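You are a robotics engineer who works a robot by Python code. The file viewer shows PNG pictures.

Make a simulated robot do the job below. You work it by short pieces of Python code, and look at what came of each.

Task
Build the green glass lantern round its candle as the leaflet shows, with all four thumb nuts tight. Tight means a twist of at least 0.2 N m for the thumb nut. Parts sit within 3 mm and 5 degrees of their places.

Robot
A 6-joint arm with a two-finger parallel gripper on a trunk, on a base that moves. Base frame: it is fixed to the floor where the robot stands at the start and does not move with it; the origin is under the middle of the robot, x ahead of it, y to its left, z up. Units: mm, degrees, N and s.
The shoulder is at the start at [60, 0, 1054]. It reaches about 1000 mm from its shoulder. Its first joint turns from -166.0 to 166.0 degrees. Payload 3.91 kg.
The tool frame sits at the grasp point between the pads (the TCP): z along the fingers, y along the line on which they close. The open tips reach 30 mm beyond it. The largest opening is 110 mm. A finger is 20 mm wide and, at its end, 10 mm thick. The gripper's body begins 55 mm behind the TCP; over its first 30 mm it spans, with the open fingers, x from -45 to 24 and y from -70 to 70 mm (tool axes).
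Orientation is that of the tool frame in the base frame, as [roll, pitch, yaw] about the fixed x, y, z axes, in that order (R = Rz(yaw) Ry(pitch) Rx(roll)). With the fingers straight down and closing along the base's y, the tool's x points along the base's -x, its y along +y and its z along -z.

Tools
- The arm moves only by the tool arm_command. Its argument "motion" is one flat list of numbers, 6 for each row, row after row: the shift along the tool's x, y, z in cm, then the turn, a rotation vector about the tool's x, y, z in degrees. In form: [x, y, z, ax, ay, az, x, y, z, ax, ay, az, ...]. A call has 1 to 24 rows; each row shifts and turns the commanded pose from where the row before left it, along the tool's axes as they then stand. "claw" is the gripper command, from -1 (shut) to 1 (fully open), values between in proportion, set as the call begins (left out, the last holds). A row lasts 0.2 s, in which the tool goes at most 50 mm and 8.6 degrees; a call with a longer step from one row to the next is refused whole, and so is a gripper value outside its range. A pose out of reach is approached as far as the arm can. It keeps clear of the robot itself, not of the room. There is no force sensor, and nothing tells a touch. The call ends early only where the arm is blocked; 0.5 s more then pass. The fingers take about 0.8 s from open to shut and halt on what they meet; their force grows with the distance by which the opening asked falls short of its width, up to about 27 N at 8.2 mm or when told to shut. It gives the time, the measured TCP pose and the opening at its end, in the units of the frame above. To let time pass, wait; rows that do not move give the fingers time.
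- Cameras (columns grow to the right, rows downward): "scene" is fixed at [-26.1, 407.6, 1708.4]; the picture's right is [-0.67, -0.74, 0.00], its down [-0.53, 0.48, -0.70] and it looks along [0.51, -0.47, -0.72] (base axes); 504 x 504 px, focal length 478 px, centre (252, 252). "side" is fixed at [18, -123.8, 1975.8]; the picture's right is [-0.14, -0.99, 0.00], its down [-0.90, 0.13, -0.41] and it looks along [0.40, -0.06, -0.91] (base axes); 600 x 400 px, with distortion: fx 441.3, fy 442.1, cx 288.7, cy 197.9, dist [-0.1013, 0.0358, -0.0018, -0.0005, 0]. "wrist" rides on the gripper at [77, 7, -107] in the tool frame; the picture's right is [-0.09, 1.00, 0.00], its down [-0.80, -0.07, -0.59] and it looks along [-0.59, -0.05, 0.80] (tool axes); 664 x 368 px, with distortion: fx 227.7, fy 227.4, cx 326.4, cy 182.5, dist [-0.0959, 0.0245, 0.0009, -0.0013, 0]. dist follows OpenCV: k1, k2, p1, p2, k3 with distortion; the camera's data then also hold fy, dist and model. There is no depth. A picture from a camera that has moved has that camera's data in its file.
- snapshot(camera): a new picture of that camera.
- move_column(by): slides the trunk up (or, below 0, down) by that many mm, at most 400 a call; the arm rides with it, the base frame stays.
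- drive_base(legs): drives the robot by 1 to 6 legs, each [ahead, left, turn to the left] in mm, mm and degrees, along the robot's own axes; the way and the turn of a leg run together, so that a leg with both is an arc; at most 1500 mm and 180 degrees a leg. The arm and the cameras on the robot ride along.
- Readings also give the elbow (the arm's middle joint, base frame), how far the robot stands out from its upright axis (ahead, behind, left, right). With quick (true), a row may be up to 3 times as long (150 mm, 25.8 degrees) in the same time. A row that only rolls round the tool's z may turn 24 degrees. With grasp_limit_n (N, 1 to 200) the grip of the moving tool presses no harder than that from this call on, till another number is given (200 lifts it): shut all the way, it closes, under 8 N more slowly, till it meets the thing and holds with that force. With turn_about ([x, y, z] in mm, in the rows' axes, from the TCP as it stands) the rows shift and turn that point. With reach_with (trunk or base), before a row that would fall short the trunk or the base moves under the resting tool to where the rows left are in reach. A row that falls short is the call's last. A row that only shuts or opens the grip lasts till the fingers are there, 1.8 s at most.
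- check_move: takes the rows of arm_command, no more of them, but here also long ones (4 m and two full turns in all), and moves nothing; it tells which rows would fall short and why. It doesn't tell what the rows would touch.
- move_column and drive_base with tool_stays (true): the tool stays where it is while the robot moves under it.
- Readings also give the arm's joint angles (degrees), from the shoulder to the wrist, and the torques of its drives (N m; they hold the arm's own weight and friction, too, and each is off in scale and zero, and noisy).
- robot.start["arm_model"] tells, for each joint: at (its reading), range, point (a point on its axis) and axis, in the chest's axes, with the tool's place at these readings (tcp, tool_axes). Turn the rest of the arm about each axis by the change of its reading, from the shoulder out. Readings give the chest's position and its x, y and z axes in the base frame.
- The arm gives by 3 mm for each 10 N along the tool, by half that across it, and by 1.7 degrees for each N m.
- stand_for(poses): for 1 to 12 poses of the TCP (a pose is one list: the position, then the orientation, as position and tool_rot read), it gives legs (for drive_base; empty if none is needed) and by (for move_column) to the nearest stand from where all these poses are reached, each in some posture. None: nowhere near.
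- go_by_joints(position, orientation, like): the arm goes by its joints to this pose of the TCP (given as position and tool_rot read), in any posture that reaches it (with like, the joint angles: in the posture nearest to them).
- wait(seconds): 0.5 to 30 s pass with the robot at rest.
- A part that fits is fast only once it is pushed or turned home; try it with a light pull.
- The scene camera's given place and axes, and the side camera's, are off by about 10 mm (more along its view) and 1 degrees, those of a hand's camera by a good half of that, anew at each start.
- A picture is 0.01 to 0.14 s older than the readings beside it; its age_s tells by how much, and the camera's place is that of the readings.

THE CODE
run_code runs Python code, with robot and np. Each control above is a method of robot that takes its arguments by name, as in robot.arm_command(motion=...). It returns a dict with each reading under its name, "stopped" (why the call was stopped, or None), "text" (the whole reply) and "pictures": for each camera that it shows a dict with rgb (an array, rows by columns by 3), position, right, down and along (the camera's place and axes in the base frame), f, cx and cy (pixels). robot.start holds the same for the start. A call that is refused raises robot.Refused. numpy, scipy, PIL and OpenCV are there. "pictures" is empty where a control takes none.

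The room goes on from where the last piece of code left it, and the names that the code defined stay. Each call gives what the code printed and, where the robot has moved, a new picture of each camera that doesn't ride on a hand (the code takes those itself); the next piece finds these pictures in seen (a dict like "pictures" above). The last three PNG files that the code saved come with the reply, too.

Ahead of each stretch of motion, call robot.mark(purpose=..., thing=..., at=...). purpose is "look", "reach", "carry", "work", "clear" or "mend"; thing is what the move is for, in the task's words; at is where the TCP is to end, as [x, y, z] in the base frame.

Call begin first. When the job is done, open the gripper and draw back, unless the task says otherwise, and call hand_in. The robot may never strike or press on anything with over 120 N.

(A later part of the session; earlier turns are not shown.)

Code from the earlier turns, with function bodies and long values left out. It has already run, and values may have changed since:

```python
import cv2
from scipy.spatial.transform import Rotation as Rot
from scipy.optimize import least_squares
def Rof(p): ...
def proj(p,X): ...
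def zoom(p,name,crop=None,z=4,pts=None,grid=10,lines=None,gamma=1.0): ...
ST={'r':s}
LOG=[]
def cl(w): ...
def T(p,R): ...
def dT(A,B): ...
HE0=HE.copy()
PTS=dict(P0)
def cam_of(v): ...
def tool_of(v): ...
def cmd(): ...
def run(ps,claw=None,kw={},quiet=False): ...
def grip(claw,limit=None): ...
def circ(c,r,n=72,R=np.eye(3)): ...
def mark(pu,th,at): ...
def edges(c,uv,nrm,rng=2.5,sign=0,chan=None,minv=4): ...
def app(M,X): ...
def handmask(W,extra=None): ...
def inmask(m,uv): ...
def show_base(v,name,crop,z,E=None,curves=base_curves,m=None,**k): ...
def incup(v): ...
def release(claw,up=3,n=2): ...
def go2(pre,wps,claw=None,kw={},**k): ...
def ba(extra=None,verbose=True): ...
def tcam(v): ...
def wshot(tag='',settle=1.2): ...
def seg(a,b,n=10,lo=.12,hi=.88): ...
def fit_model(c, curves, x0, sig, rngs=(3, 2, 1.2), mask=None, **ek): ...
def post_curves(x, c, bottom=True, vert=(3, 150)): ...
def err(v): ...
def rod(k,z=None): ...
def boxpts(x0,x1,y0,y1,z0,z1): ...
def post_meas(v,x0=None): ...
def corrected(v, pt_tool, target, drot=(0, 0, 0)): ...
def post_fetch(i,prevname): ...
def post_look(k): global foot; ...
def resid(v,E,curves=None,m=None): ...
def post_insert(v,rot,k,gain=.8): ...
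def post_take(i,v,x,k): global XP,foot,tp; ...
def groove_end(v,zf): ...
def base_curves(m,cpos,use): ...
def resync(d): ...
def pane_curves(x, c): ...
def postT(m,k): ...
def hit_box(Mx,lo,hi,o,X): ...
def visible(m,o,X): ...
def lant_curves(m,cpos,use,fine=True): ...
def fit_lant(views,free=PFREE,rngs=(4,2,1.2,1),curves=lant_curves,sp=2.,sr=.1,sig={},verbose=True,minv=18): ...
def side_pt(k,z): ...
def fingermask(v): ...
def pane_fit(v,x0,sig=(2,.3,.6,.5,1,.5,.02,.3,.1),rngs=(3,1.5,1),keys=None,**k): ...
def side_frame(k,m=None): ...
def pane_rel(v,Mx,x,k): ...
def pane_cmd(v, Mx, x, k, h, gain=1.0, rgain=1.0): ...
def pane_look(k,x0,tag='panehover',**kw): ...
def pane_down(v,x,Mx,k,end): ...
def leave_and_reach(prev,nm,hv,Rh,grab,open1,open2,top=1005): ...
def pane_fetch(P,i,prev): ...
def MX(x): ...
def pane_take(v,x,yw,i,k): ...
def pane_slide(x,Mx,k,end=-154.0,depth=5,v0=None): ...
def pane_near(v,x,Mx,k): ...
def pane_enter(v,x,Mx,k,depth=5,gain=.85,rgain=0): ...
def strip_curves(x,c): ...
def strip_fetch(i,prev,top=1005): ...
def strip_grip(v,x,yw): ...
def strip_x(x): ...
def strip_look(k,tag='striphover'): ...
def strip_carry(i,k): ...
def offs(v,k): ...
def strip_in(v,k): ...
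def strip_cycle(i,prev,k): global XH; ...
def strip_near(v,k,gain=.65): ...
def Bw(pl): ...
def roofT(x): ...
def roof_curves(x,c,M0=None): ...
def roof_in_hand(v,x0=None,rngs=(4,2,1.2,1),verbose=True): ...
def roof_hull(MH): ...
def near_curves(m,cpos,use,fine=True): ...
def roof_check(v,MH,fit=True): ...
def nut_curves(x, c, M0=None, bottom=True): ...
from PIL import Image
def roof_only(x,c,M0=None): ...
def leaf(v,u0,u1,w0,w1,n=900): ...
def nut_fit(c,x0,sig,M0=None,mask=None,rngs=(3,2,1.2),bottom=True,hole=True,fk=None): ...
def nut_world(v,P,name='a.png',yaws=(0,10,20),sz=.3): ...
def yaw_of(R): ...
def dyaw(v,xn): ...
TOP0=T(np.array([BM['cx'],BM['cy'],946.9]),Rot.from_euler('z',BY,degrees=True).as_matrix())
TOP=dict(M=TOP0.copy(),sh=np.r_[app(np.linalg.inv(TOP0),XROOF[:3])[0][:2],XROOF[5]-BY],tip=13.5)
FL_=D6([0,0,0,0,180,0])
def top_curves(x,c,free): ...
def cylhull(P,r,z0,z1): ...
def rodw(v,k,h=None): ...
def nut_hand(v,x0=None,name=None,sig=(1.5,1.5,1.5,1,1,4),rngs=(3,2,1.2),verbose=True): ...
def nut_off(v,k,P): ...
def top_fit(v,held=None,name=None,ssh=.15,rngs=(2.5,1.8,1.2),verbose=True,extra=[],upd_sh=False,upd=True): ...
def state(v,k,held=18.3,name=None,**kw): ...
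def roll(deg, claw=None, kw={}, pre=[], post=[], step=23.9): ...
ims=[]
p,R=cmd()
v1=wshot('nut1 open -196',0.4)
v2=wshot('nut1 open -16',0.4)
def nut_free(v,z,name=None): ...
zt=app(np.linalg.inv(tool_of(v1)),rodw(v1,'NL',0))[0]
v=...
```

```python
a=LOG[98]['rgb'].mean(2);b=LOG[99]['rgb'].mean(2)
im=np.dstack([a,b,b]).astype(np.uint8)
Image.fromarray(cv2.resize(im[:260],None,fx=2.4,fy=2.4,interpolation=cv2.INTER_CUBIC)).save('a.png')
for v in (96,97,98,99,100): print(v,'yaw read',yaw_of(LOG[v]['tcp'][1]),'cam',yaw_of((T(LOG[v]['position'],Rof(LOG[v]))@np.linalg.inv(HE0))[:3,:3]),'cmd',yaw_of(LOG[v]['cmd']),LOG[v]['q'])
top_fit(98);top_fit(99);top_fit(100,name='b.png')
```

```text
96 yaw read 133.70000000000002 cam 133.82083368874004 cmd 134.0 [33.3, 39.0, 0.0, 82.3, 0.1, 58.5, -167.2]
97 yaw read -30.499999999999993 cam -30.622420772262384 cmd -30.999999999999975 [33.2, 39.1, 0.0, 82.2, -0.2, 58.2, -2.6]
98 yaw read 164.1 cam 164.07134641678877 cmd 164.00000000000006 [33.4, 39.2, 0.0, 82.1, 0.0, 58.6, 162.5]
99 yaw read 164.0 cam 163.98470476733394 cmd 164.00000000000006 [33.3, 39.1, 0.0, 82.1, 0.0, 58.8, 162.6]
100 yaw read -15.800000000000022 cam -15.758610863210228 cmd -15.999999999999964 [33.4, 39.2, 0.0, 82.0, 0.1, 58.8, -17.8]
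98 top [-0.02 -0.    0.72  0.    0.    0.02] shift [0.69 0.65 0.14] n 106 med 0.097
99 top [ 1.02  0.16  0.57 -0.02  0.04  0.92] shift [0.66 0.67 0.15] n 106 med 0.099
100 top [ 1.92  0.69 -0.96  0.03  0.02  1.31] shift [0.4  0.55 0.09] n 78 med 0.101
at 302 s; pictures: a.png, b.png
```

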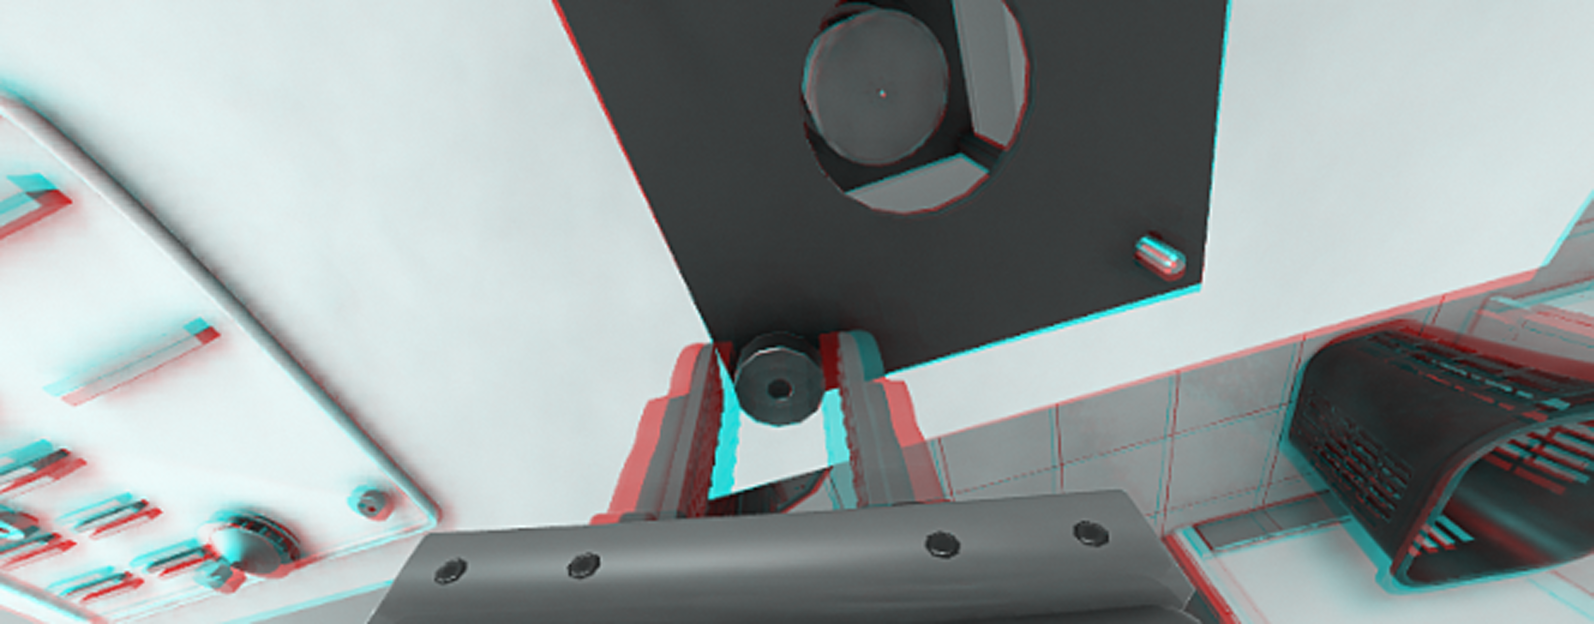

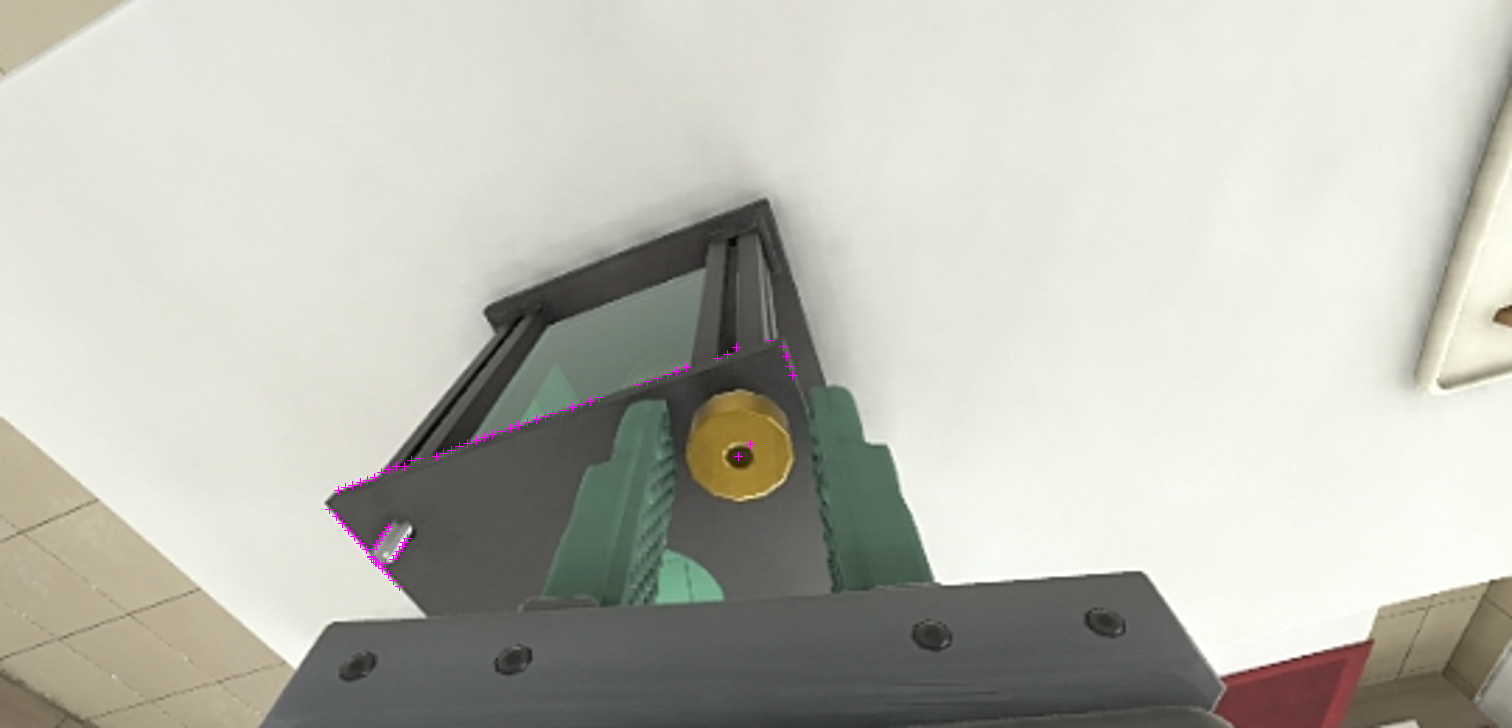

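```python
top_fit(99,verbose=False);TOP['M']=T(TOP0[:3,3]+[-2.4,.2,-.2],TOP0[:3,:3]);TOP['sh']=np.array([.6,.6,.15])
AXT=np.array([-1.42,.16])
def nut_height(v,k,gripped=True,name=None):
    # height of the nut's top above the roof: its line of sight is cut with the rod's axis
    top_fit(v,held=18.3,verbose=False);M=LOG[v]['top'];Ti=np.linalg.inv(tool_of(v))
    r0=app(Ti,rodw(v,k,0))[0];up=Ti[:3,:3]@M[:3,2]
    P,x,med=nut_free(v,18.,name);o=tcam(v)['position'];d=(P-o)/np.linalg.norm(P-o)
    s=np.linalg.lstsq(np.c_[up,-d],o-r0,rcond=None)[0];Q=r0+up*s[0]
    print(v,'nut top above roof %.2f'%s[0],'rod in tool',Q,'miss %.2f'%np.linalg.norm(Q-o-d*s[1]),'nut yaw %.1f'%x[5],'TCP above roof %.2f'%r0[2],'top',dT(M,TOP['M']),'tau',LOG[v].get('tau'))
    return s[0],Q,x[5]
def shot(tag,settle=.3):
    v=wshot(tag,settle);LOG[v]['tau']=ST['r']['joint torques'];return v
for v in (96,98,99):nut_height(v,'NL')
p,R=cmd()
roll(-152,pre=[(p+[.4,-.3,0],R)],step=23.99)
v=shot('nut1 open 136');nut_height(v,'NL')
```

```text
96 nut top above roof 19.43 rod in tool [-0.53  0.1  18.52] miss 0.27 nut yaw 10.4 TCP above roof 37.95 top [-0.12 -0.13 -0.94 -0.13 -0.02 -0.05] tau None
98 nut top above roof 18.44 rod in tool [-0.75  0.26 18.09] miss 0.26 nut yaw 13.3 TCP above roof 36.53 top [-0.82 -0.83  0.71  0.01  0.01 -1.02] tau None
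99 nut top above roof 18.42 rod in tool [-0.96  0.64 18.88] miss 0.24 nut yaw 7.7 TCP above roof 37.29 top [ 0.12 -0.66  0.55  0.01  0.02 -0.06] tau None
t 303.7 pos [535.5, -492.1, 985.5] open 34.7 rows 8 err [-1.07  0.56  0.98 -0.28 -0.29  0.4 ] q [33.3, 39.1, 0.0, 82.2, -0.2, 58.4, -169.7] tau [-0.76, -19.69, 0.57, -6.23, -0.8, 0.0, -0.05]
101 nut top above roof 18.63 rod in tool [-1.09 -0.13 18.73] miss 0.32 nut yaw 4.1 TCP above roof 37.36 top [ 0.65  0.12  0.59 -0.09 -0.03  0.49] tau [-0.76, -19.69, 0.57, -6.23, -0.8, 0.0, -0.05]
at 304 s; pictures: scene, side
```

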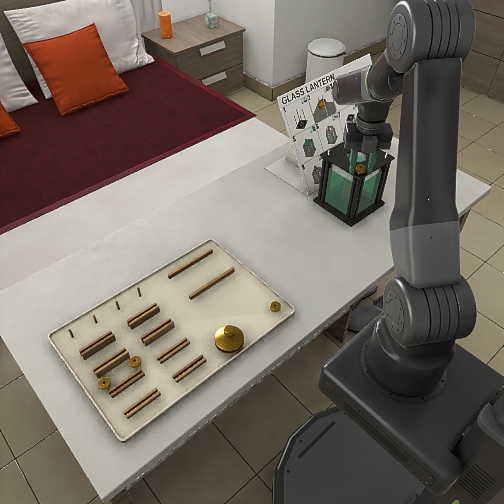

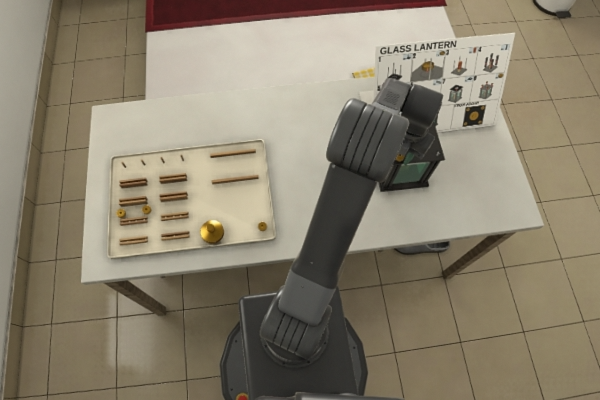

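```python
def stroke(deg,force,dz=-.9):
    grip(-1,force)
    p,R=cmd()
    return roll(deg,pre=[(p+[0,0,dz],R)] if dz else [],step=23.99)
stroke(335.8,6)
v=shot('nut1 stroke2');nut_height(v,'NL',name='a.png')
```

```text
t 305.0 pos [536.0, -492.3, 985.5] open 25.0 rows 1 err [-0.57  0.36  0.98 -0.    0.   -0.2 ] q [33.3, 39.2, 0.0, 81.9, 0.0, 58.8, -169.4] tau [-0.59, -20.42, 0.52, -5.92, -1.0, -0.21, -0.05]
t 308.5 pos [536.7, -492.2, 983.1] open 24.9 rows 15 err [ 0.13  0.46 -0.52  0.21 -0.29  0.  ] q [33.4, 39.2, 0.0, 82.1, 0.2, 58.5, 166.2] tau [-0.54, -20.29, 0.65, -5.07, -0.68, 0.29, -0.09]
102 nut top above roof 17.53 rod in tool [-1.74  0.15 18.77] miss 0.16 nut yaw 6.3 TCP above roof 36.30 top [ 0.49 -0.15  0.39  0.   -0.03 -0.29] tau [-0.54, -20.29, 0.65, -5.07, -0.68, 0.29, -0.09]
at 308 s; pictures: scene, side, a.png
```

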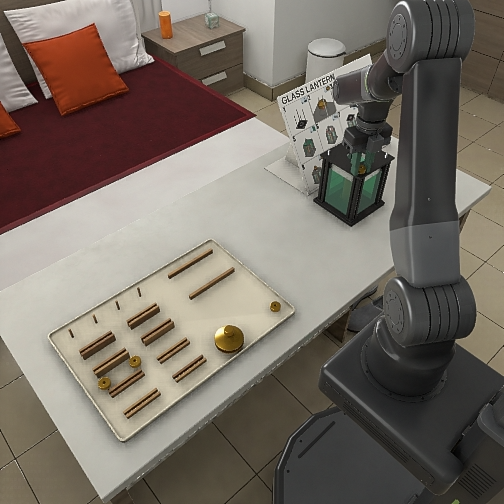

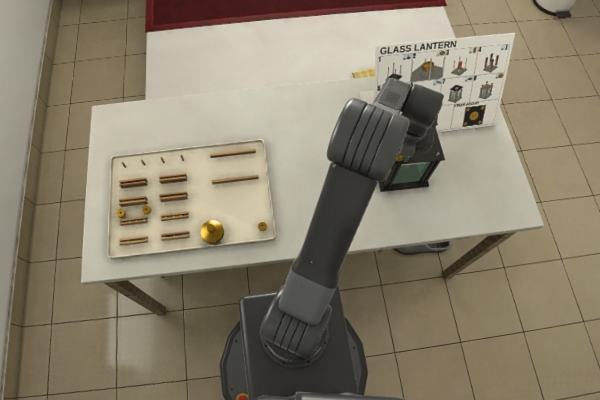

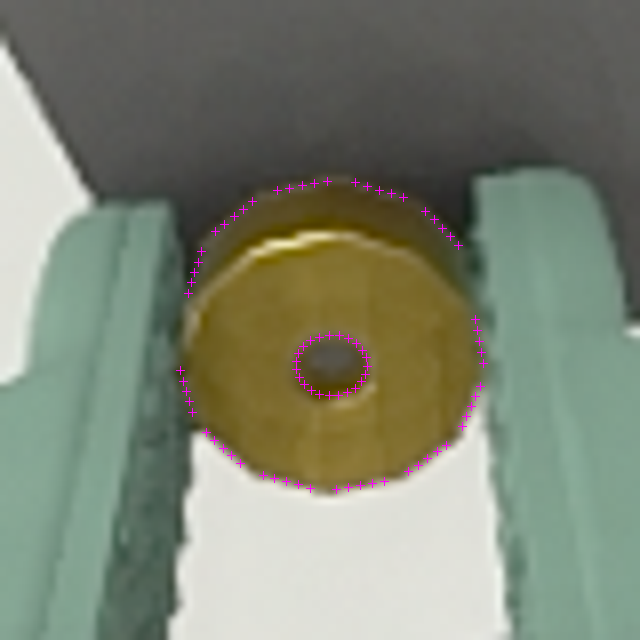

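```python
def rewind(deg=335.8,trim=None):
    grip(cl(33))
    p,R=cmd()
    return roll(-deg,pre=[] if trim is None else [(p+np.array(trim),R)],step=23.99)
rewind()
v=shot('nut1 open');nut_height(v,'NL')
stroke(335.8,5)
v=shot('nut1 stroke3');nut_height(v,'NL',name='a.png')
```

```text
t 309.2 pos [535.0, -491.4, 984.9] open 33.2 rows 1 err [-1.57  1.26  1.28  0.25 -0.2   0.  ] q [33.4, 39.2, 0.0, 82.1, 0.2, 58.6, 166.2] tau [-0.67, -20.06, 0.47, -6.31, -0.72, 0.02, -0.13]
t 312.5 pos [536.5, -491.7, 983.1] open 33.2 rows 14 err [-0.07  0.96 -0.52 -0.14 -0.29  0.4 ] q [33.3, 39.1, 0.0, 82.2, 0.0, 58.3, -169.8] tau [-0.62, -19.62, 0.41, -6.17, -0.81, -0.02, -0.08]
103 nut top above roof 17.77 rod in tool [-1.28  0.13 18.53] miss 0.34 nut yaw 1.5 TCP above roof 36.30 top [ 0.87  0.19  0.96 -0.11 -0.03  0.52] tau [-0.62, -19.62, 0.41, -6.17, -0.81, -0.02, -0.08]
t 314.9 pos [536.5, -492.0, 983.1] open 25.2 rows 1 err [-0.07  0.66 -0.52 -0.14 -0.29  0.2 ] q [33.4, 39.2, 0.0, 82.2, 0.0, 58.2, -169.6] tau [-0.61, -20.13, 0.51, -5.09, -0.78, 0.48, -0.05]
t 318.6 pos [537.7, -493.0, 982.0] open 25.1 rows 15 err [ 1.13 -0.34 -0.72  0.03  0.09 -0.1 ] q [33.3, 39.4, 0.0, 81.9, 0.0, 58.6, 166.4] tau [-0.24, -21.64, 0.32, -7.7, -1.04, -0.46, -0.13]
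104 nut top above roof 16.53 rod in tool [-2.08  0.23 18.48] miss 0.23 nut yaw 2.4 TCP above roof 35.01 top [ 0.59 -0.31  0.3   0.04  0.05 -0.13] tau [-0.24, -21.64, 0.32, -7.7, -1.04, -0.46, -0.13]
at 319 s; pictures: scene, side, a.png
```

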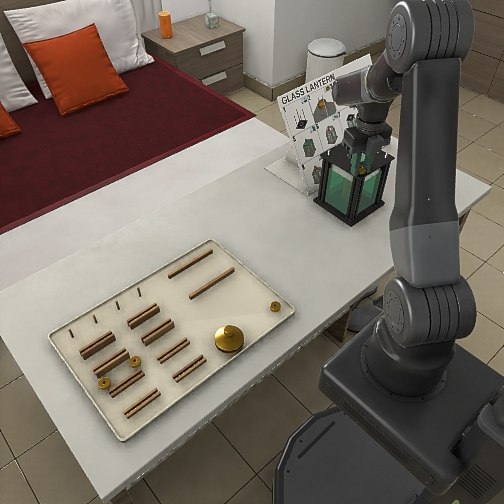

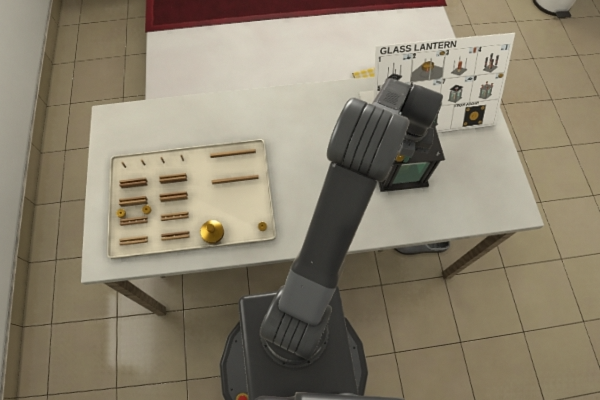

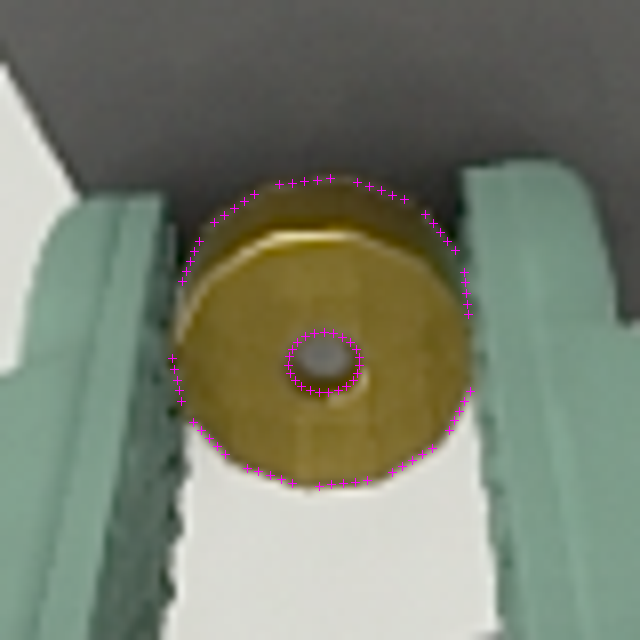

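```python
rewind()
v=shot('nut1 open');h,Q,y0=nut_height(v,'NL')
grip(-1,5)
v=shot('nut1 gripped');_,x,_=nut_free(v,18.5);y0=x[5];print('yaw',y0)
p,R=cmd();tot=0
for i,deg in enumerate([119.9,71.9,71.9,71.9]):
    roll(deg,pre=[(p+[0,0,-.7],R)] if i==0 else [],step=23.99);tot+=deg
    v=shot('nut1 s4');P,x,med=nut_free(v,18.5);sl=(x[5]-y0+15)%30-15
    print(tot,v,'nut yaw',x[5],'slip',sl,'tau7',ST['r']['joint torques'][6])
    if abs(sl)>5 or abs(ST['r']['joint torques'][6]+.08)>.11: break
```

```text
t 319.4 pos [537.6, -493.3, 982.3] open 33.0 rows 1 err [ 1.03 -0.64 -0.42 -0.03 -0.09 -0.1 ] q [33.4, 39.4, 0.0, 82.0, 0.0, 58.5, 166.4] tau [-0.39, -19.78, 0.42, -6.14, -0.76, -0.05, -0.1]
t 322.7 pos [535.0, -491.7, 983.9] open 33.0 rows 14 err [-1.57  0.96  1.18 -0.07 -0.07  0.3 ] q [33.3, 39.3, 0.0, 82.1, -0.1, 58.5, -169.6] tau [-1.0, -19.84, 0.28, -6.02, -0.78, -0.02, -0.03]
105 nut top above roof 16.89 rod in tool [-1.07 -0.11 18.54] miss 0.20 nut yaw 24.6 TCP above roof 35.43 top [ 0.32 -0.03  1.08 -0.09  0.06  0.22] tau [-1.0, -19.84, 0.28, -6.02, -0.78, -0.02, -0.03]
t 325.1 pos [535.1, -491.7, 984.2] open 24.9 rows 1 err [-1.47  0.96  1.48 -0.07 -0.07  0.3 ] q [33.3, 39.3, 0.0, 82.1, -0.1, 58.6, -169.6] tau [-0.68, -20.18, 0.56, -6.7, -0.99, -0.33, -0.09]
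yaw 24.25227033421845
t 326.9 pos [536.8, -491.7, 981.4] open 23.7 rows 6 err [ 0.23  0.96 -0.62 -0.21 -0.37 -0.1 ] q [33.3, 39.2, 0.0, 82.3, -0.1, 58.1, -49.4] tau [-0.4, -18.94, 0.45, -4.48, -0.55, 0.34, -0.1]
119.9 107 nut yaw 8.961489274632118 slip 14.709218940413667 tau7 -0.1
at 327 s; pictures: scene, side
```

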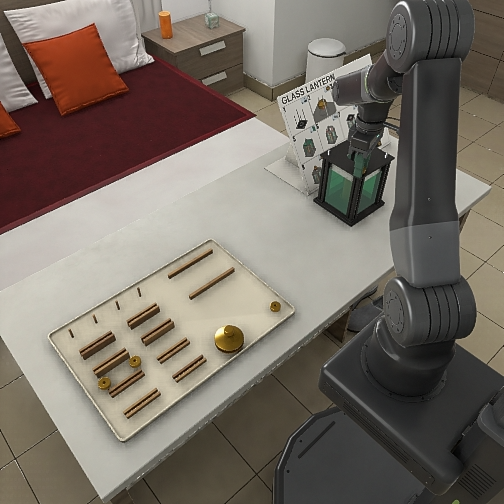

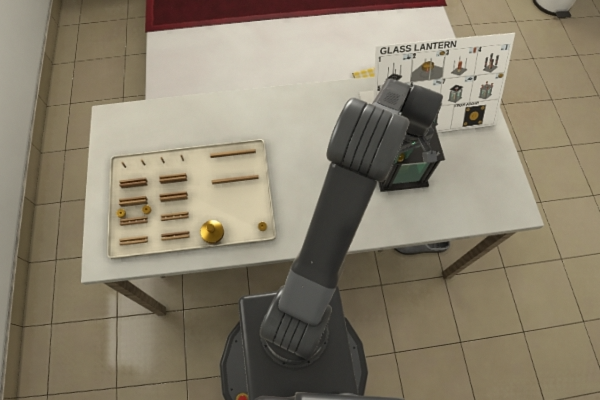

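```python
ims=[]
for u in (105,106,107):
    zoom(cam_of(u),'z.png',(290,125,360,195),7,grid=0,gamma=0.6);ims.append(np.array(Image.open('z.png').convert('RGB')))
Image.fromarray(np.hstack(ims)).save('z.png')
top_fit(107,held=18.3,name='a.png');nut_height(107,'NL')
print(ST['r']['text'])
```

```text
107 top [ 0.56  0.57 -0.04 -0.02 -0.03 -0.09] shift [0.54 0.63 0.06] n 105 med 0.104
107 nut top above roof 16.47 rod in tool [-2.16 -0.22 18.5 ] miss 0.23 nut yaw 8.7 TCP above roof 34.97 top [ 0.56  0.57 -0.04 -0.02 -0.03 -0.09] tau [-0.4, -18.94, 0.45, -4.48, -0.55, 0.34, -0.1]
clock: 326.9
position: [536.8, -491.7, 981.4]
tool_rot: [-179.7, 0.3, -164.0]
opening: 23.7
joint angles: [33.3, 39.2, 0.0, 82.3, -0.1, 58.1, -49.4]
joint torques: [-0.4, -18.94, 0.45, -4.48, -0.55, 0.34, -0.1]
elbow: [334.9, -281.9, 1418.2]
joints allow a turn about the tool's z of: [220.0, -120.0]
trunk travel left (down, up): [-469.0, 71.0]
robot x, y, heading: [82.3, -153.9, -0.1]
stands out: [548.0, 280.0, 280.0, 399.0]
chest position: [82.0, -153.7, 1054.3]
chest axes: [[1.0, -0.0017, -0.001], [0.0017, 1.0, 0.0011], [0.001, -0.0011, 1.0]]
at 327 s; pictures: z.png, a.png
```

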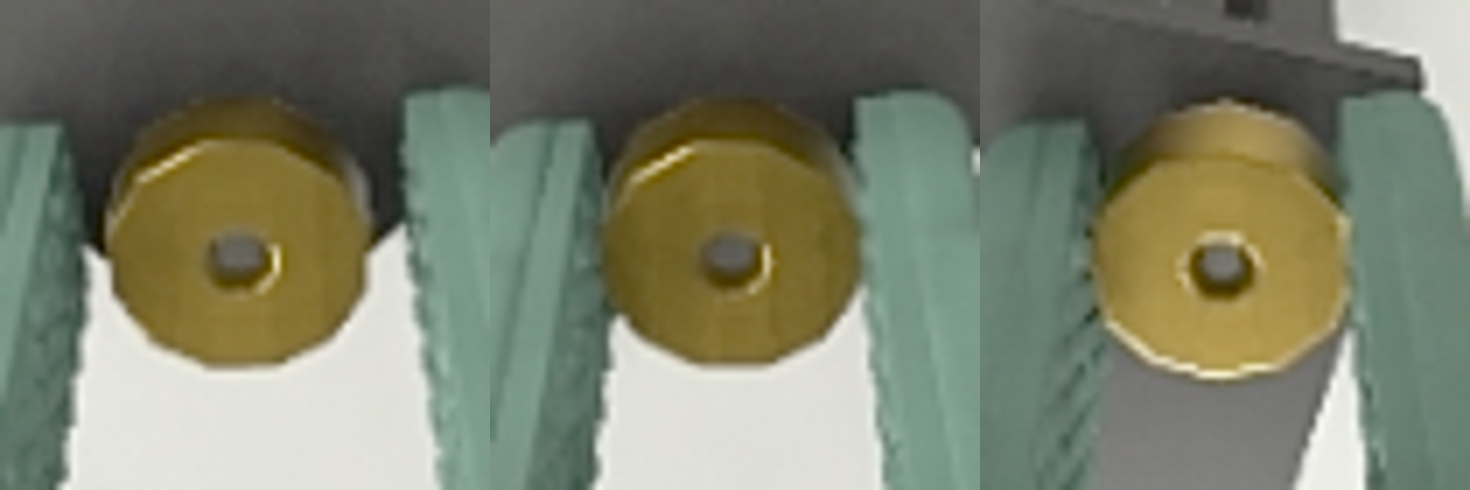

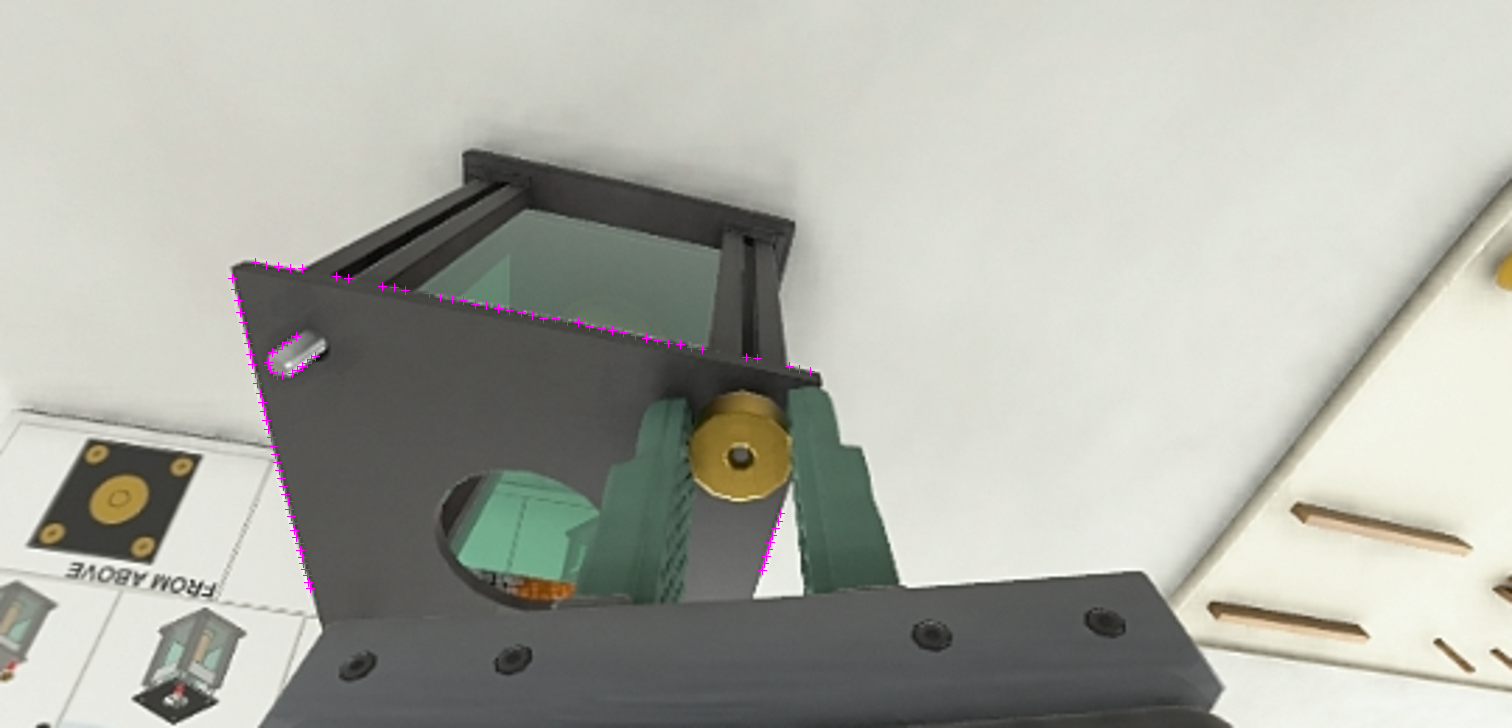

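```python
def step_obs(deg,y0,**k):
    roll(deg,step=23.99,**k)
    v=shot('step');P,x,med=nut_free(v,18.5);sl=(x[5]-y0+10)%30-10
    print(v,'turned',deg,'nut yaw %.1f'%x[5],'slip(mod30) %.1f'%sl,'tau7',ST['r']['joint torques'][6],'P',P,'open',ST['r']['opening'])
    return v,x[5]
v,y=step_obs(40,8.96)
top_fit(v,held=18.3)
```

```text
t 327.8 pos [536.8, -491.6, 981.3] open 23.8 rows 2 err [ 0.23  1.06 -0.72  0.05 -0.13 -0.1 ] q [33.4, 39.3, 0.0, 82.1, 0.2, 58.3, -9.6] tau [-0.25, -19.94, 0.57, -6.34, -0.66, -0.1, -0.08]
108 turned 40 nut yaw 8.3 slip(mod30) -0.7 tau7 -0.08 P [-2.18  0.19 18.5 ] open 23.8
108 top [ 0.54 -0.43 -0.66 -0.    0.01 -0.3 ] shift [0.53 0.56 0.12] n 48 med 0.071
at 328 s; pictures: scene, side
```

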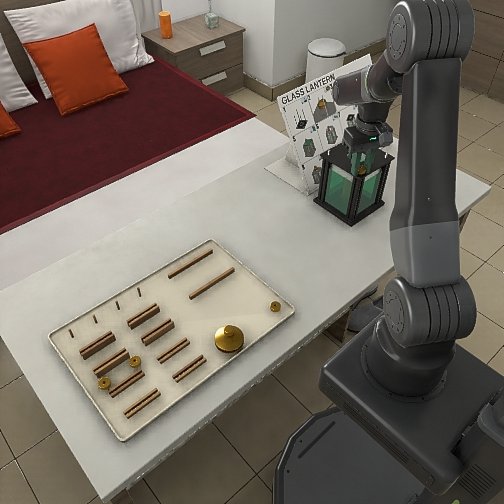

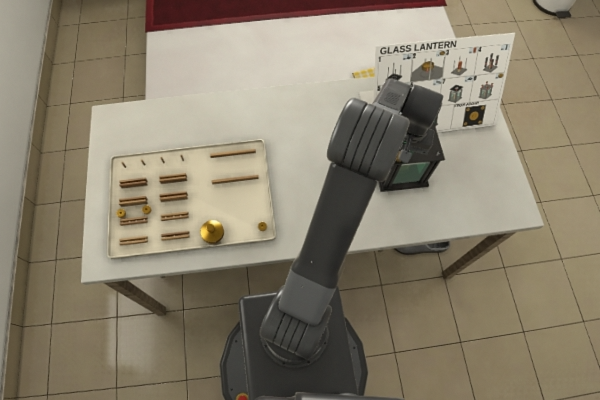

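```python
for deg in [44,44,44,44]:
    v,y1=step_obs(deg,y)
    if abs((y1-y+15)%30-15)>3 or abs(ST['r']['joint torques'][6]+.08)>.1: y=y1;break
    y=y1
nut_height(v,'NL')
```

```text
t 328.5 pos [537.0, -491.5, 981.2] open 23.7 rows 2 err [ 0.43  1.16 -0.82 -0.    0.    0.2 ] q [33.3, 39.4, 0.0, 82.1, 0.0, 58.5, 34.4] tau [-1.81, -20.2, 0.47, -6.88, -0.58, -0.4, -0.11]
109 turned 44 nut yaw 8.2 slip(mod30) -0.1 tau7 -0.11 P [-2.05  0.11 18.5 ] open 23.7
t 329.4 pos [537.2, -491.5, 981.1] open 23.8 rows 2 err [ 0.63  1.16 -0.92  0.04  0.09  0.1 ] q [33.3, 39.4, 0.0, 82.1, 0.0, 58.4, 78.4] tau [-0.5, -20.79, 0.4, -6.46, -0.96, -0.57, -0.06]
110 turned 44 nut yaw 12.6 slip(mod30) 4.4 tau7 -0.06 P [-1.89  0.13 18.5 ] open 23.8
110 nut top above roof 16.43 rod in tool [-1.79  0.26 18.3 ] miss 0.09 nut yaw 11.3 TCP above roof 34.73 top [ 0.45  0.05 -0.33  0.06  0.05 -0.45] tau [-0.5, -20.79, 0.4, -6.46, -0.96, -0.57, -0.06]
at 329 s; pictures: scene, side
```

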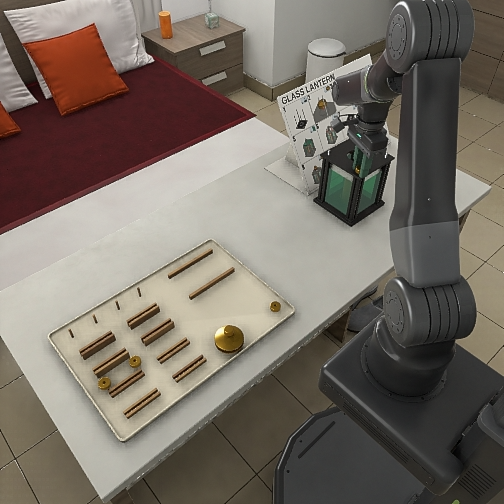

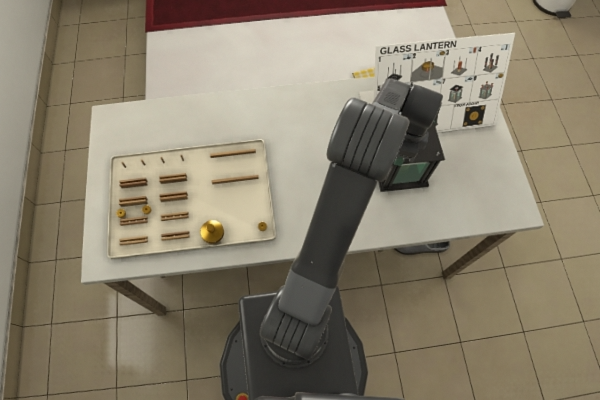

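```python
for deg in [44,44]:
    v,y1=step_obs(deg,y)
    if abs((y1-y+15)%30-15)>6 or abs(ST['r']['joint torques'][6]+.08)>.1: y=y1;break
    y=y1
nut_height(v,'NL')
ims=[]
for u in range(108,v+1):
    zoom(cam_of(u),'z.png',(295,130,355,190),5,grid=0,gamma=0.6);ims.append(np.array(Image.open('z.png').convert('RGB')))
Image.fromarray(np.hstack(ims)).save('z.png')
```

```text
t 330.4 pos [537.2, -491.6, 981.0] open 23.8 rows 2 err [ 0.63  1.06 -1.02  0.04 -0.09 -0.2 ] q [33.3, 39.3, 0.0, 82.2, 0.0, 58.2, 122.6] tau [-0.53, -20.1, 0.45, -5.58, -0.81, 0.24, -0.06]
111 turned 44 nut yaw 12.7 slip(mod30) 0.0 tau7 -0.06 P [-1.82  0.09 18.5 ] open 23.8
t 331.3 pos [536.1, -491.7, 981.6] open 23.7 rows 2 err [-0.47  0.96 -0.42 -0.03 -0.09 -0.1 ] q [33.3, 39.3, 0.0, 82.2, -0.1, 58.2, 166.8] tau [-0.52, -19.79, 0.47, -4.87, -0.71, 0.26, -0.08]
112 turned 44 nut yaw 5.7 slip(mod30) -6.9 tau7 -0.08 P [-1.81  0.   18.5 ] open 23.7
112 nut top above roof 15.84 rod in tool [-1.85  0.28 18.51] miss 0.26 nut yaw 5.6 TCP above roof 34.35 top [-0.61 -0.45  0.18  0.01  0.01 -0.38] tau [-0.52, -19.79, 0.47, -4.87, -0.71, 0.26, -0.08]
at 331 s; pictures: scene, side, z.png
```

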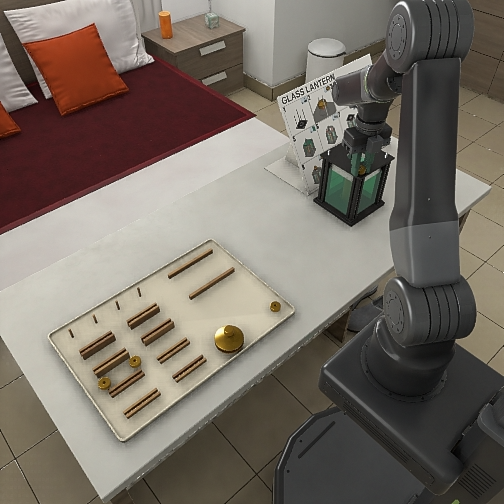

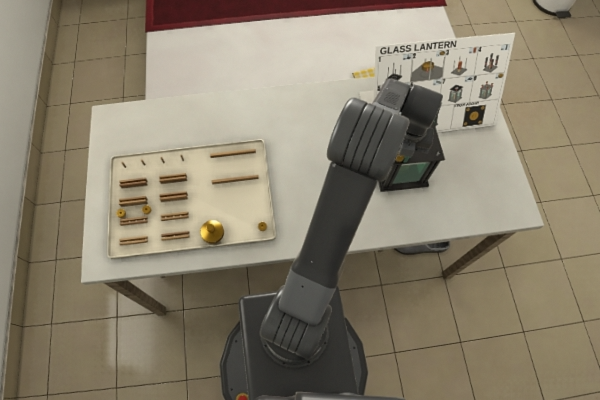

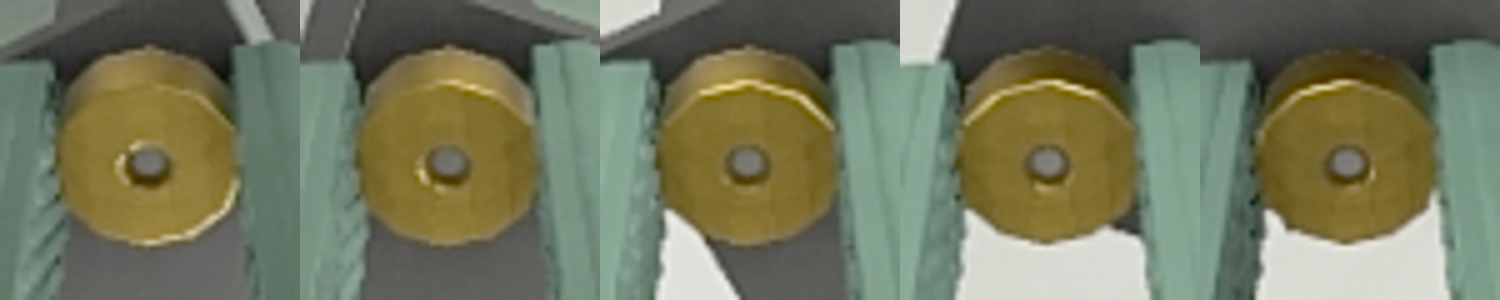

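```python
ims=[]
for u in (109,111,112):
    tc=tcam(u);P,x,med=nut_free(u,18.5)
    pp=np.vstack([circ(P+[0,0,2.3],2.3,12)])
    uv=proj(tc,P[None])[0].astype(int)
    zoom(tc,'z.png',(uv[0]-10,uv[1]-11,uv[0]+10,uv[1]+9),24,grid=0,gamma=0.7,pts=proj(tc,pp));ims.append(np.array(Image.open('z.png').convert('RGB')))
Image.fromarray(np.hstack(ims)).save('z.png')
# nut A seen obliquely
ims=[]
for u in (98,102,104,112):
    c=cam_of(u);uv=proj(c,PTS['nutA'][None])[0].astype(int);print(u,uv,np.degrees(np.arcsin((c['position'][2]-797)/np.linalg.norm(c['position']-PTS['nutA']))))
    zoom(c,'y.png',(uv[0]-15,uv[1]-15,uv[0]+15,uv[1]+15),12,grid=0,gamma=0.8);ims.append(np.array(Image.open('y.png').convert('RGB'))[::-1,::-1])
Image.fromarray(np.hstack(ims)).save('y.png')
Image.fromarray(leaf(0,.88,1,.38,.5,700)).save('x.png')
```

```text
98 [152 211] 33.98447412078768
102 [165 220] 33.66070275982629
104 [165 221] 33.47410680592591
112 [164 222] 33.471452044818406
at 331 s; pictures: z.png, y.png, x.png
```

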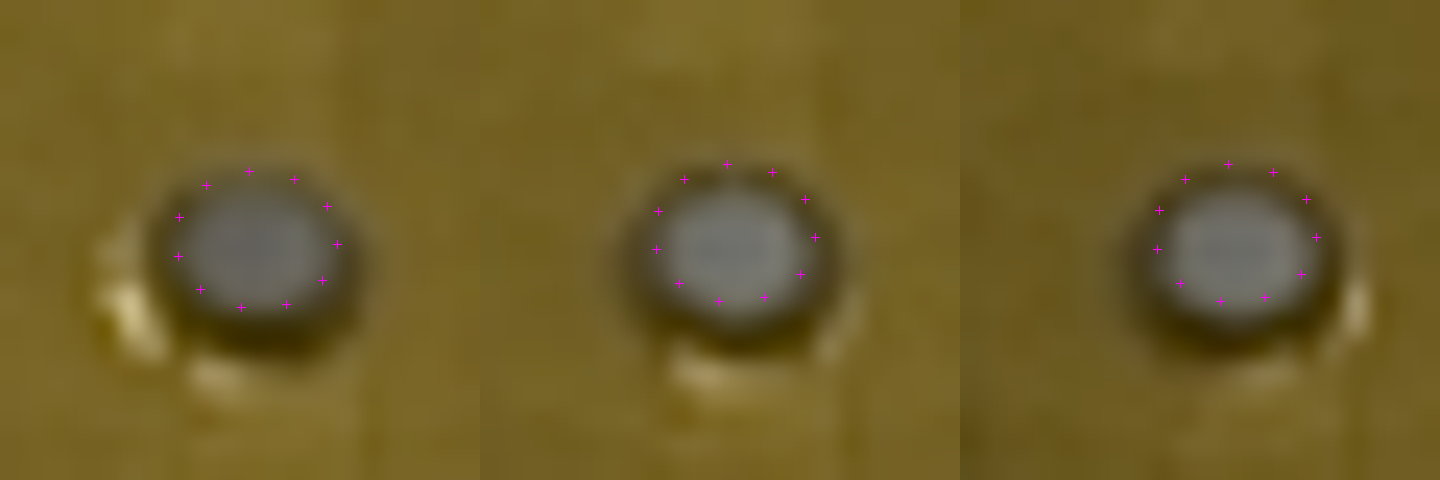

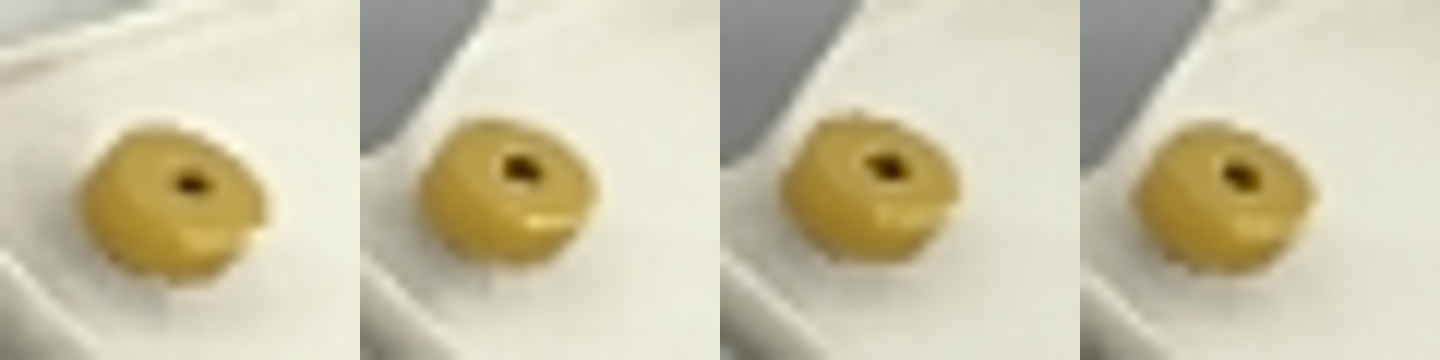

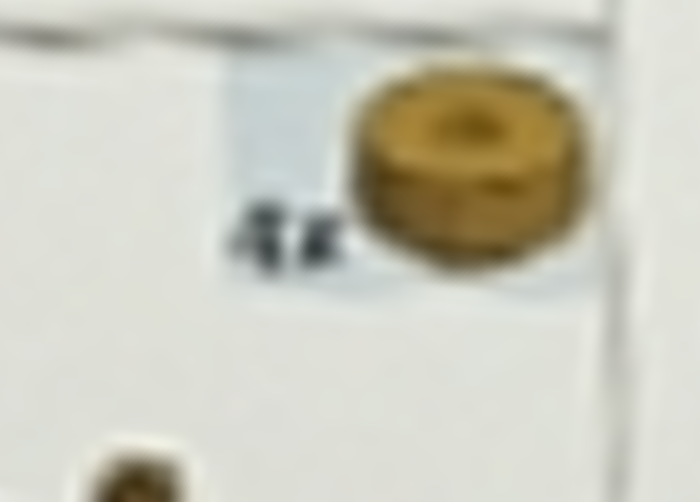

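```python
def nut_phase(v,z=18.5):
    # phase of the twelve-sided outline from the far rim of the top face
    tc=tcam(v);P,x,med=nut_free(v,z);a=np.radians(np.arange(-62,62.1,2));d=np.c_[np.cos(a),np.sin(a),0*a];out=[]
    for c0,r0 in ((np.array([x[0],x[1],-z-.5]),1),(np.array([x[0],x[1],-z-.3]),-1)):
        X=app(FL_,c0+r0*d*12.75);uv=proj(tc,X);n=proj(tc,app(FL_,c0+r0*d*13.75))-uv;s=np.linalg.norm(n,axis=1);n/=s[:,None]
        e,ok=edges(tc,uv,n,rng=1.6,minv=5);r=((e-uv)*n).sum(1)/s
        if ok.sum()<25: continue
        A=np.c_[np.cos(12*a),np.sin(12*a),np.ones(len(a)),np.cos(a),np.sin(a),np.sin(2*a)]
        co=least_squares(lambda k:(A@k-r)[ok],np.zeros(6),loss='cauchy',f_scale=.15).x
        out.append(co[0]+1j*co[1])
    z_=np.mean(out);return (np.degrees(np.angle(z_))/12+15)%30,abs(z_),[round((np.degrees(np.angle(o))/12+15)%30,1) for o in out]
for u in range(101,113):print(u,LOG[u]['tag'],LOG[u]['open'],nut_phase(u))
rewind()
v=shot('nut1 open');nut_height(v,'NL');print(nut_phase(v))
grip(-1,5)
def obs(deg,**k):
    roll(deg,step=23.99,**k);v=shot('step');ph=nut_phase(v)
    print('   ',v,'phase %.1f'%ph[0],'amp %.2f'%ph[1],'tau7',ST['r']['joint torques'][6],'open',ST['r']['opening'])
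    return v,ph[0]
last=None
for deg in [70,47,47,47,47,40,37]:
    v,ph=obs(deg)
    if abs(ST['r']['joint torques'][6]+.08)>.1 or (last is not None and abs((ph-last+15)%30-15)>5):break
    last=ph
```

```text
101 nut1 open 136 34.7 (np.float64(6.176434870732461), np.float64(0.15405444814663144), [np.float64(6.5), np.float64(5.9)])
102 nut1 stroke2 24.9 (np.float64(7.22859788153144), np.float64(0.16104347127239452), [np.float64(7.4), np.float64(7.0)])
103 nut1 open 33.2 (np.float64(2.2347034470566296), np.float64(0.14390368518652555), [np.float64(3.4), np.float64(1.3)])
104 nut1 stroke3 25.1 (np.float64(29.59997337366771), np.float64(0.15278586846024714), [np.float64(0.2), np.float64(29.1)])
105 nut1 open 33.0 (np.float64(25.564567204949466), np.float64(0.13873097769641538), [np.float64(28.0), np.float64(23.7)])
106 nut1 gripped 24.9 (np.float64(23.318374706432024), np.float64(0.1448441674170286), [np.float64(24.9), np.float64(21.8)])
107 nut1 s4 23.7 (np.float64(7.432077673245417), np.float64(0.1675622789239367), [np.float64(7.3), np.float64(7.6)])
108 step 23.8 (np.float64(7.842339780827719), np.float64(0.16367709682995293), [np.float64(7.7), np.float64(8.0)])
109 step 23.7 (np.float64(8.582468740681378), np.float64(0.1314092444846809), [np.float64(7.4), np.float64(10.0)])
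110 step 23.8 (np.float64(9.251970897534758), np.float64(0.12389276723373674), [np.float64(9.8), np.float64(8.5)])
111 step 23.8 (np.float64(8.605877500643373), np.float64(0.1258317840095358), [np.float64(7.8), np.float64(9.4)])
112 step 23.7 (np.float64(6.841432155578294), np.float64(0.16983918843710885), [np.float64(6.2), np.float64(7.7)])
t 332.0 pos [536.6, -490.2, 981.5] open 32.8 rows 1 err [ 0.03  2.46 -0.52 -0.    0.   -0.1 ] q [33.3, 39.3, 0.0, 82.3, -0.1, 58.3, 166.8] tau [-0.69, -20.29, 0.44, -6.22, -0.72, -0.01, -0.12]
t 335.3 pos [536.6, -490.2, 981.8] open 32.8 rows 14 err [ 0.03  2.46 -0.22 -0.14 -0.29  0.2 ] q [33.3, 39.2, 0.0, 82.4, -0.1, 57.9, -169.5] tau [-0.84, -20.56, 0.53, -6.05, -0.8, -0.18, -0.02]
113 nut top above roof 15.84 rod in tool [-1.7   0.14 19.13] miss 0.14 nut yaw 2.0 TCP above roof 34.97 top [ 0.29  0.19  0.35 -0.07  0.    0.04] tau [-0.84, -20.56, 0.53, -6.05, -0.8, -0.18, -0.02]
(np.float64(0.6273443867993169), np.float64(0.14175386805846962), [np.float64(2.2), np.float64(29.4)])
t 336.4 pos [535.3, -492.7, 981.0] open 25.4 rows 1 err [-1.27 -0.04 -1.02 -0.07  0.07  0.3 ] q [33.3, 39.3, 0.0, 82.2, -0.1, 58.3, -169.5] tau [-1.34, -20.44, 0.47, -5.12, -0.61, 0.22, -0.04]
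t 337.6 pos [535.1, -492.8, 980.9] open 25.4 rows 3 err [-1.47 -0.14 -1.12  0.05 -0.13 -0.1 ] q [33.4, 39.3, 0.0, 82.2, 0.0, 58.1, -99.2] tau [-0.1, -20.18, 0.47, -6.99, -0.84, -0.31, -0.12]
    114 phase 1.4 amp 0.27 tau7 -0.12 open 25.4
t 338.5 pos [535.3, -492.5, 980.8] open 25.4 rows 2 err [-1.27  0.16 -1.22  0.03 -0.09 -0.  ] q [33.3, 39.4, 0.0, 82.0, 0.0, 58.5, -52.3] tau [-1.39, -19.99, 0.37, -7.08, -0.68, -0.29, -0.05]
    115 phase 4.3 amp 0.17 tau7 -0.05 open 25.4
t 339.3 pos [535.3, -492.6, 980.9] open 25.4 rows 2 err [-1.27  0.06 -1.12 -0.14 -0.04 -0.  ] q [33.3, 39.3, 0.0, 82.2, -0.1, 58.3, -5.3] tau [-0.52, -19.98, 0.57, -6.17, -0.6, 0.02, 0.0]
    116 phase 8.0 amp 0.18 tau7 0.0 open 25.4
t 340.2 pos [535.3, -492.9, 981.0] open 25.0 rows 2 err [-1.27 -0.24 -1.02 -0.29 -0.08 -0.  ] q [33.2, 39.3, 0.0, 82.3, -0.3, 58.1, 41.9] tau [-2.29, -20.62, 0.65, -5.55, -0.27, 0.18, -0.01]
    117 phase 20.2 amp 0.14 tau7 -0.01 open 25.0
at 340 s; pictures: scene, side
```

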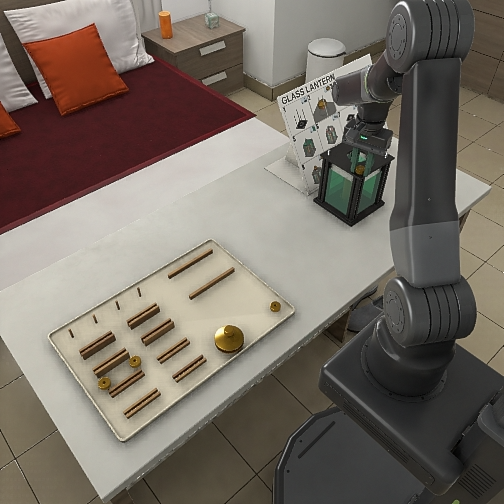

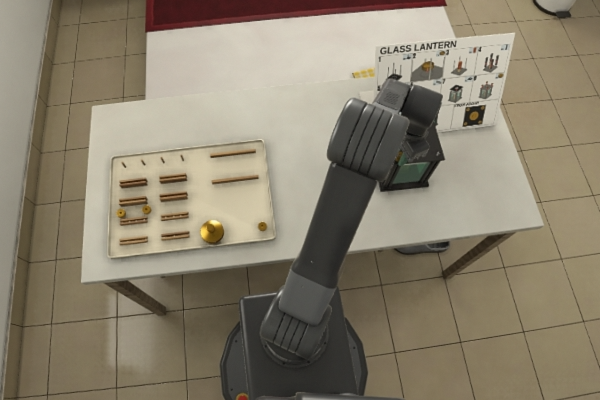

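```python
def tau7(n=6):
    o=[]
    for i in range(n):
        r=robot.snapshot(camera='wrist')
        if 'joint torques' in r:o.append(r['joint torques'][6])
    return o
r=robot.snapshot(camera='wrist');print([k for k in r.keys()])
grip(-1,16)
v=shot('firm');print(nut_phase(v))
v,ph=obs(10)
top_fit(v,held=18.3,name='a.png')
```

```text
['stopped', 'text', 'taken', 'pictures']
t 340.5 pos [535.3, -492.9, 981.0] open 24.3 rows 1 err [-1.27 -0.24 -1.02 -0.29 -0.08 -0.  ] q [33.2, 39.3, 0.0, 82.3, -0.3, 58.0, 41.9] tau [-0.52, -20.63, 0.35, -4.82, -0.53, 0.3, 0.0]
(np.float64(20.38825619929876), np.float64(0.07511331421088158), [np.float64(16.9), np.float64(26.8)])
t 341.2 pos [536.1, -490.7, 982.4] open 25.0 rows 1 err [-0.47  1.96  0.38 -0.2  -0.02  0.4 ] q [33.2, 39.3, 0.0, 82.3, -0.2, 58.2, 51.4] tau [-0.04, -19.81, 0.5, -6.63, -0.89, -0.18, 0.14]
    119 phase 21.4 amp 0.21 tau7 0.14 open 25.0
119 top [ 0.81  0.48  1.03  0.02  0.05 -0.32] shift [0.47 0.6  0.26] n 79 med 0.102
at 341 s; pictures: scene, side, a.png
```

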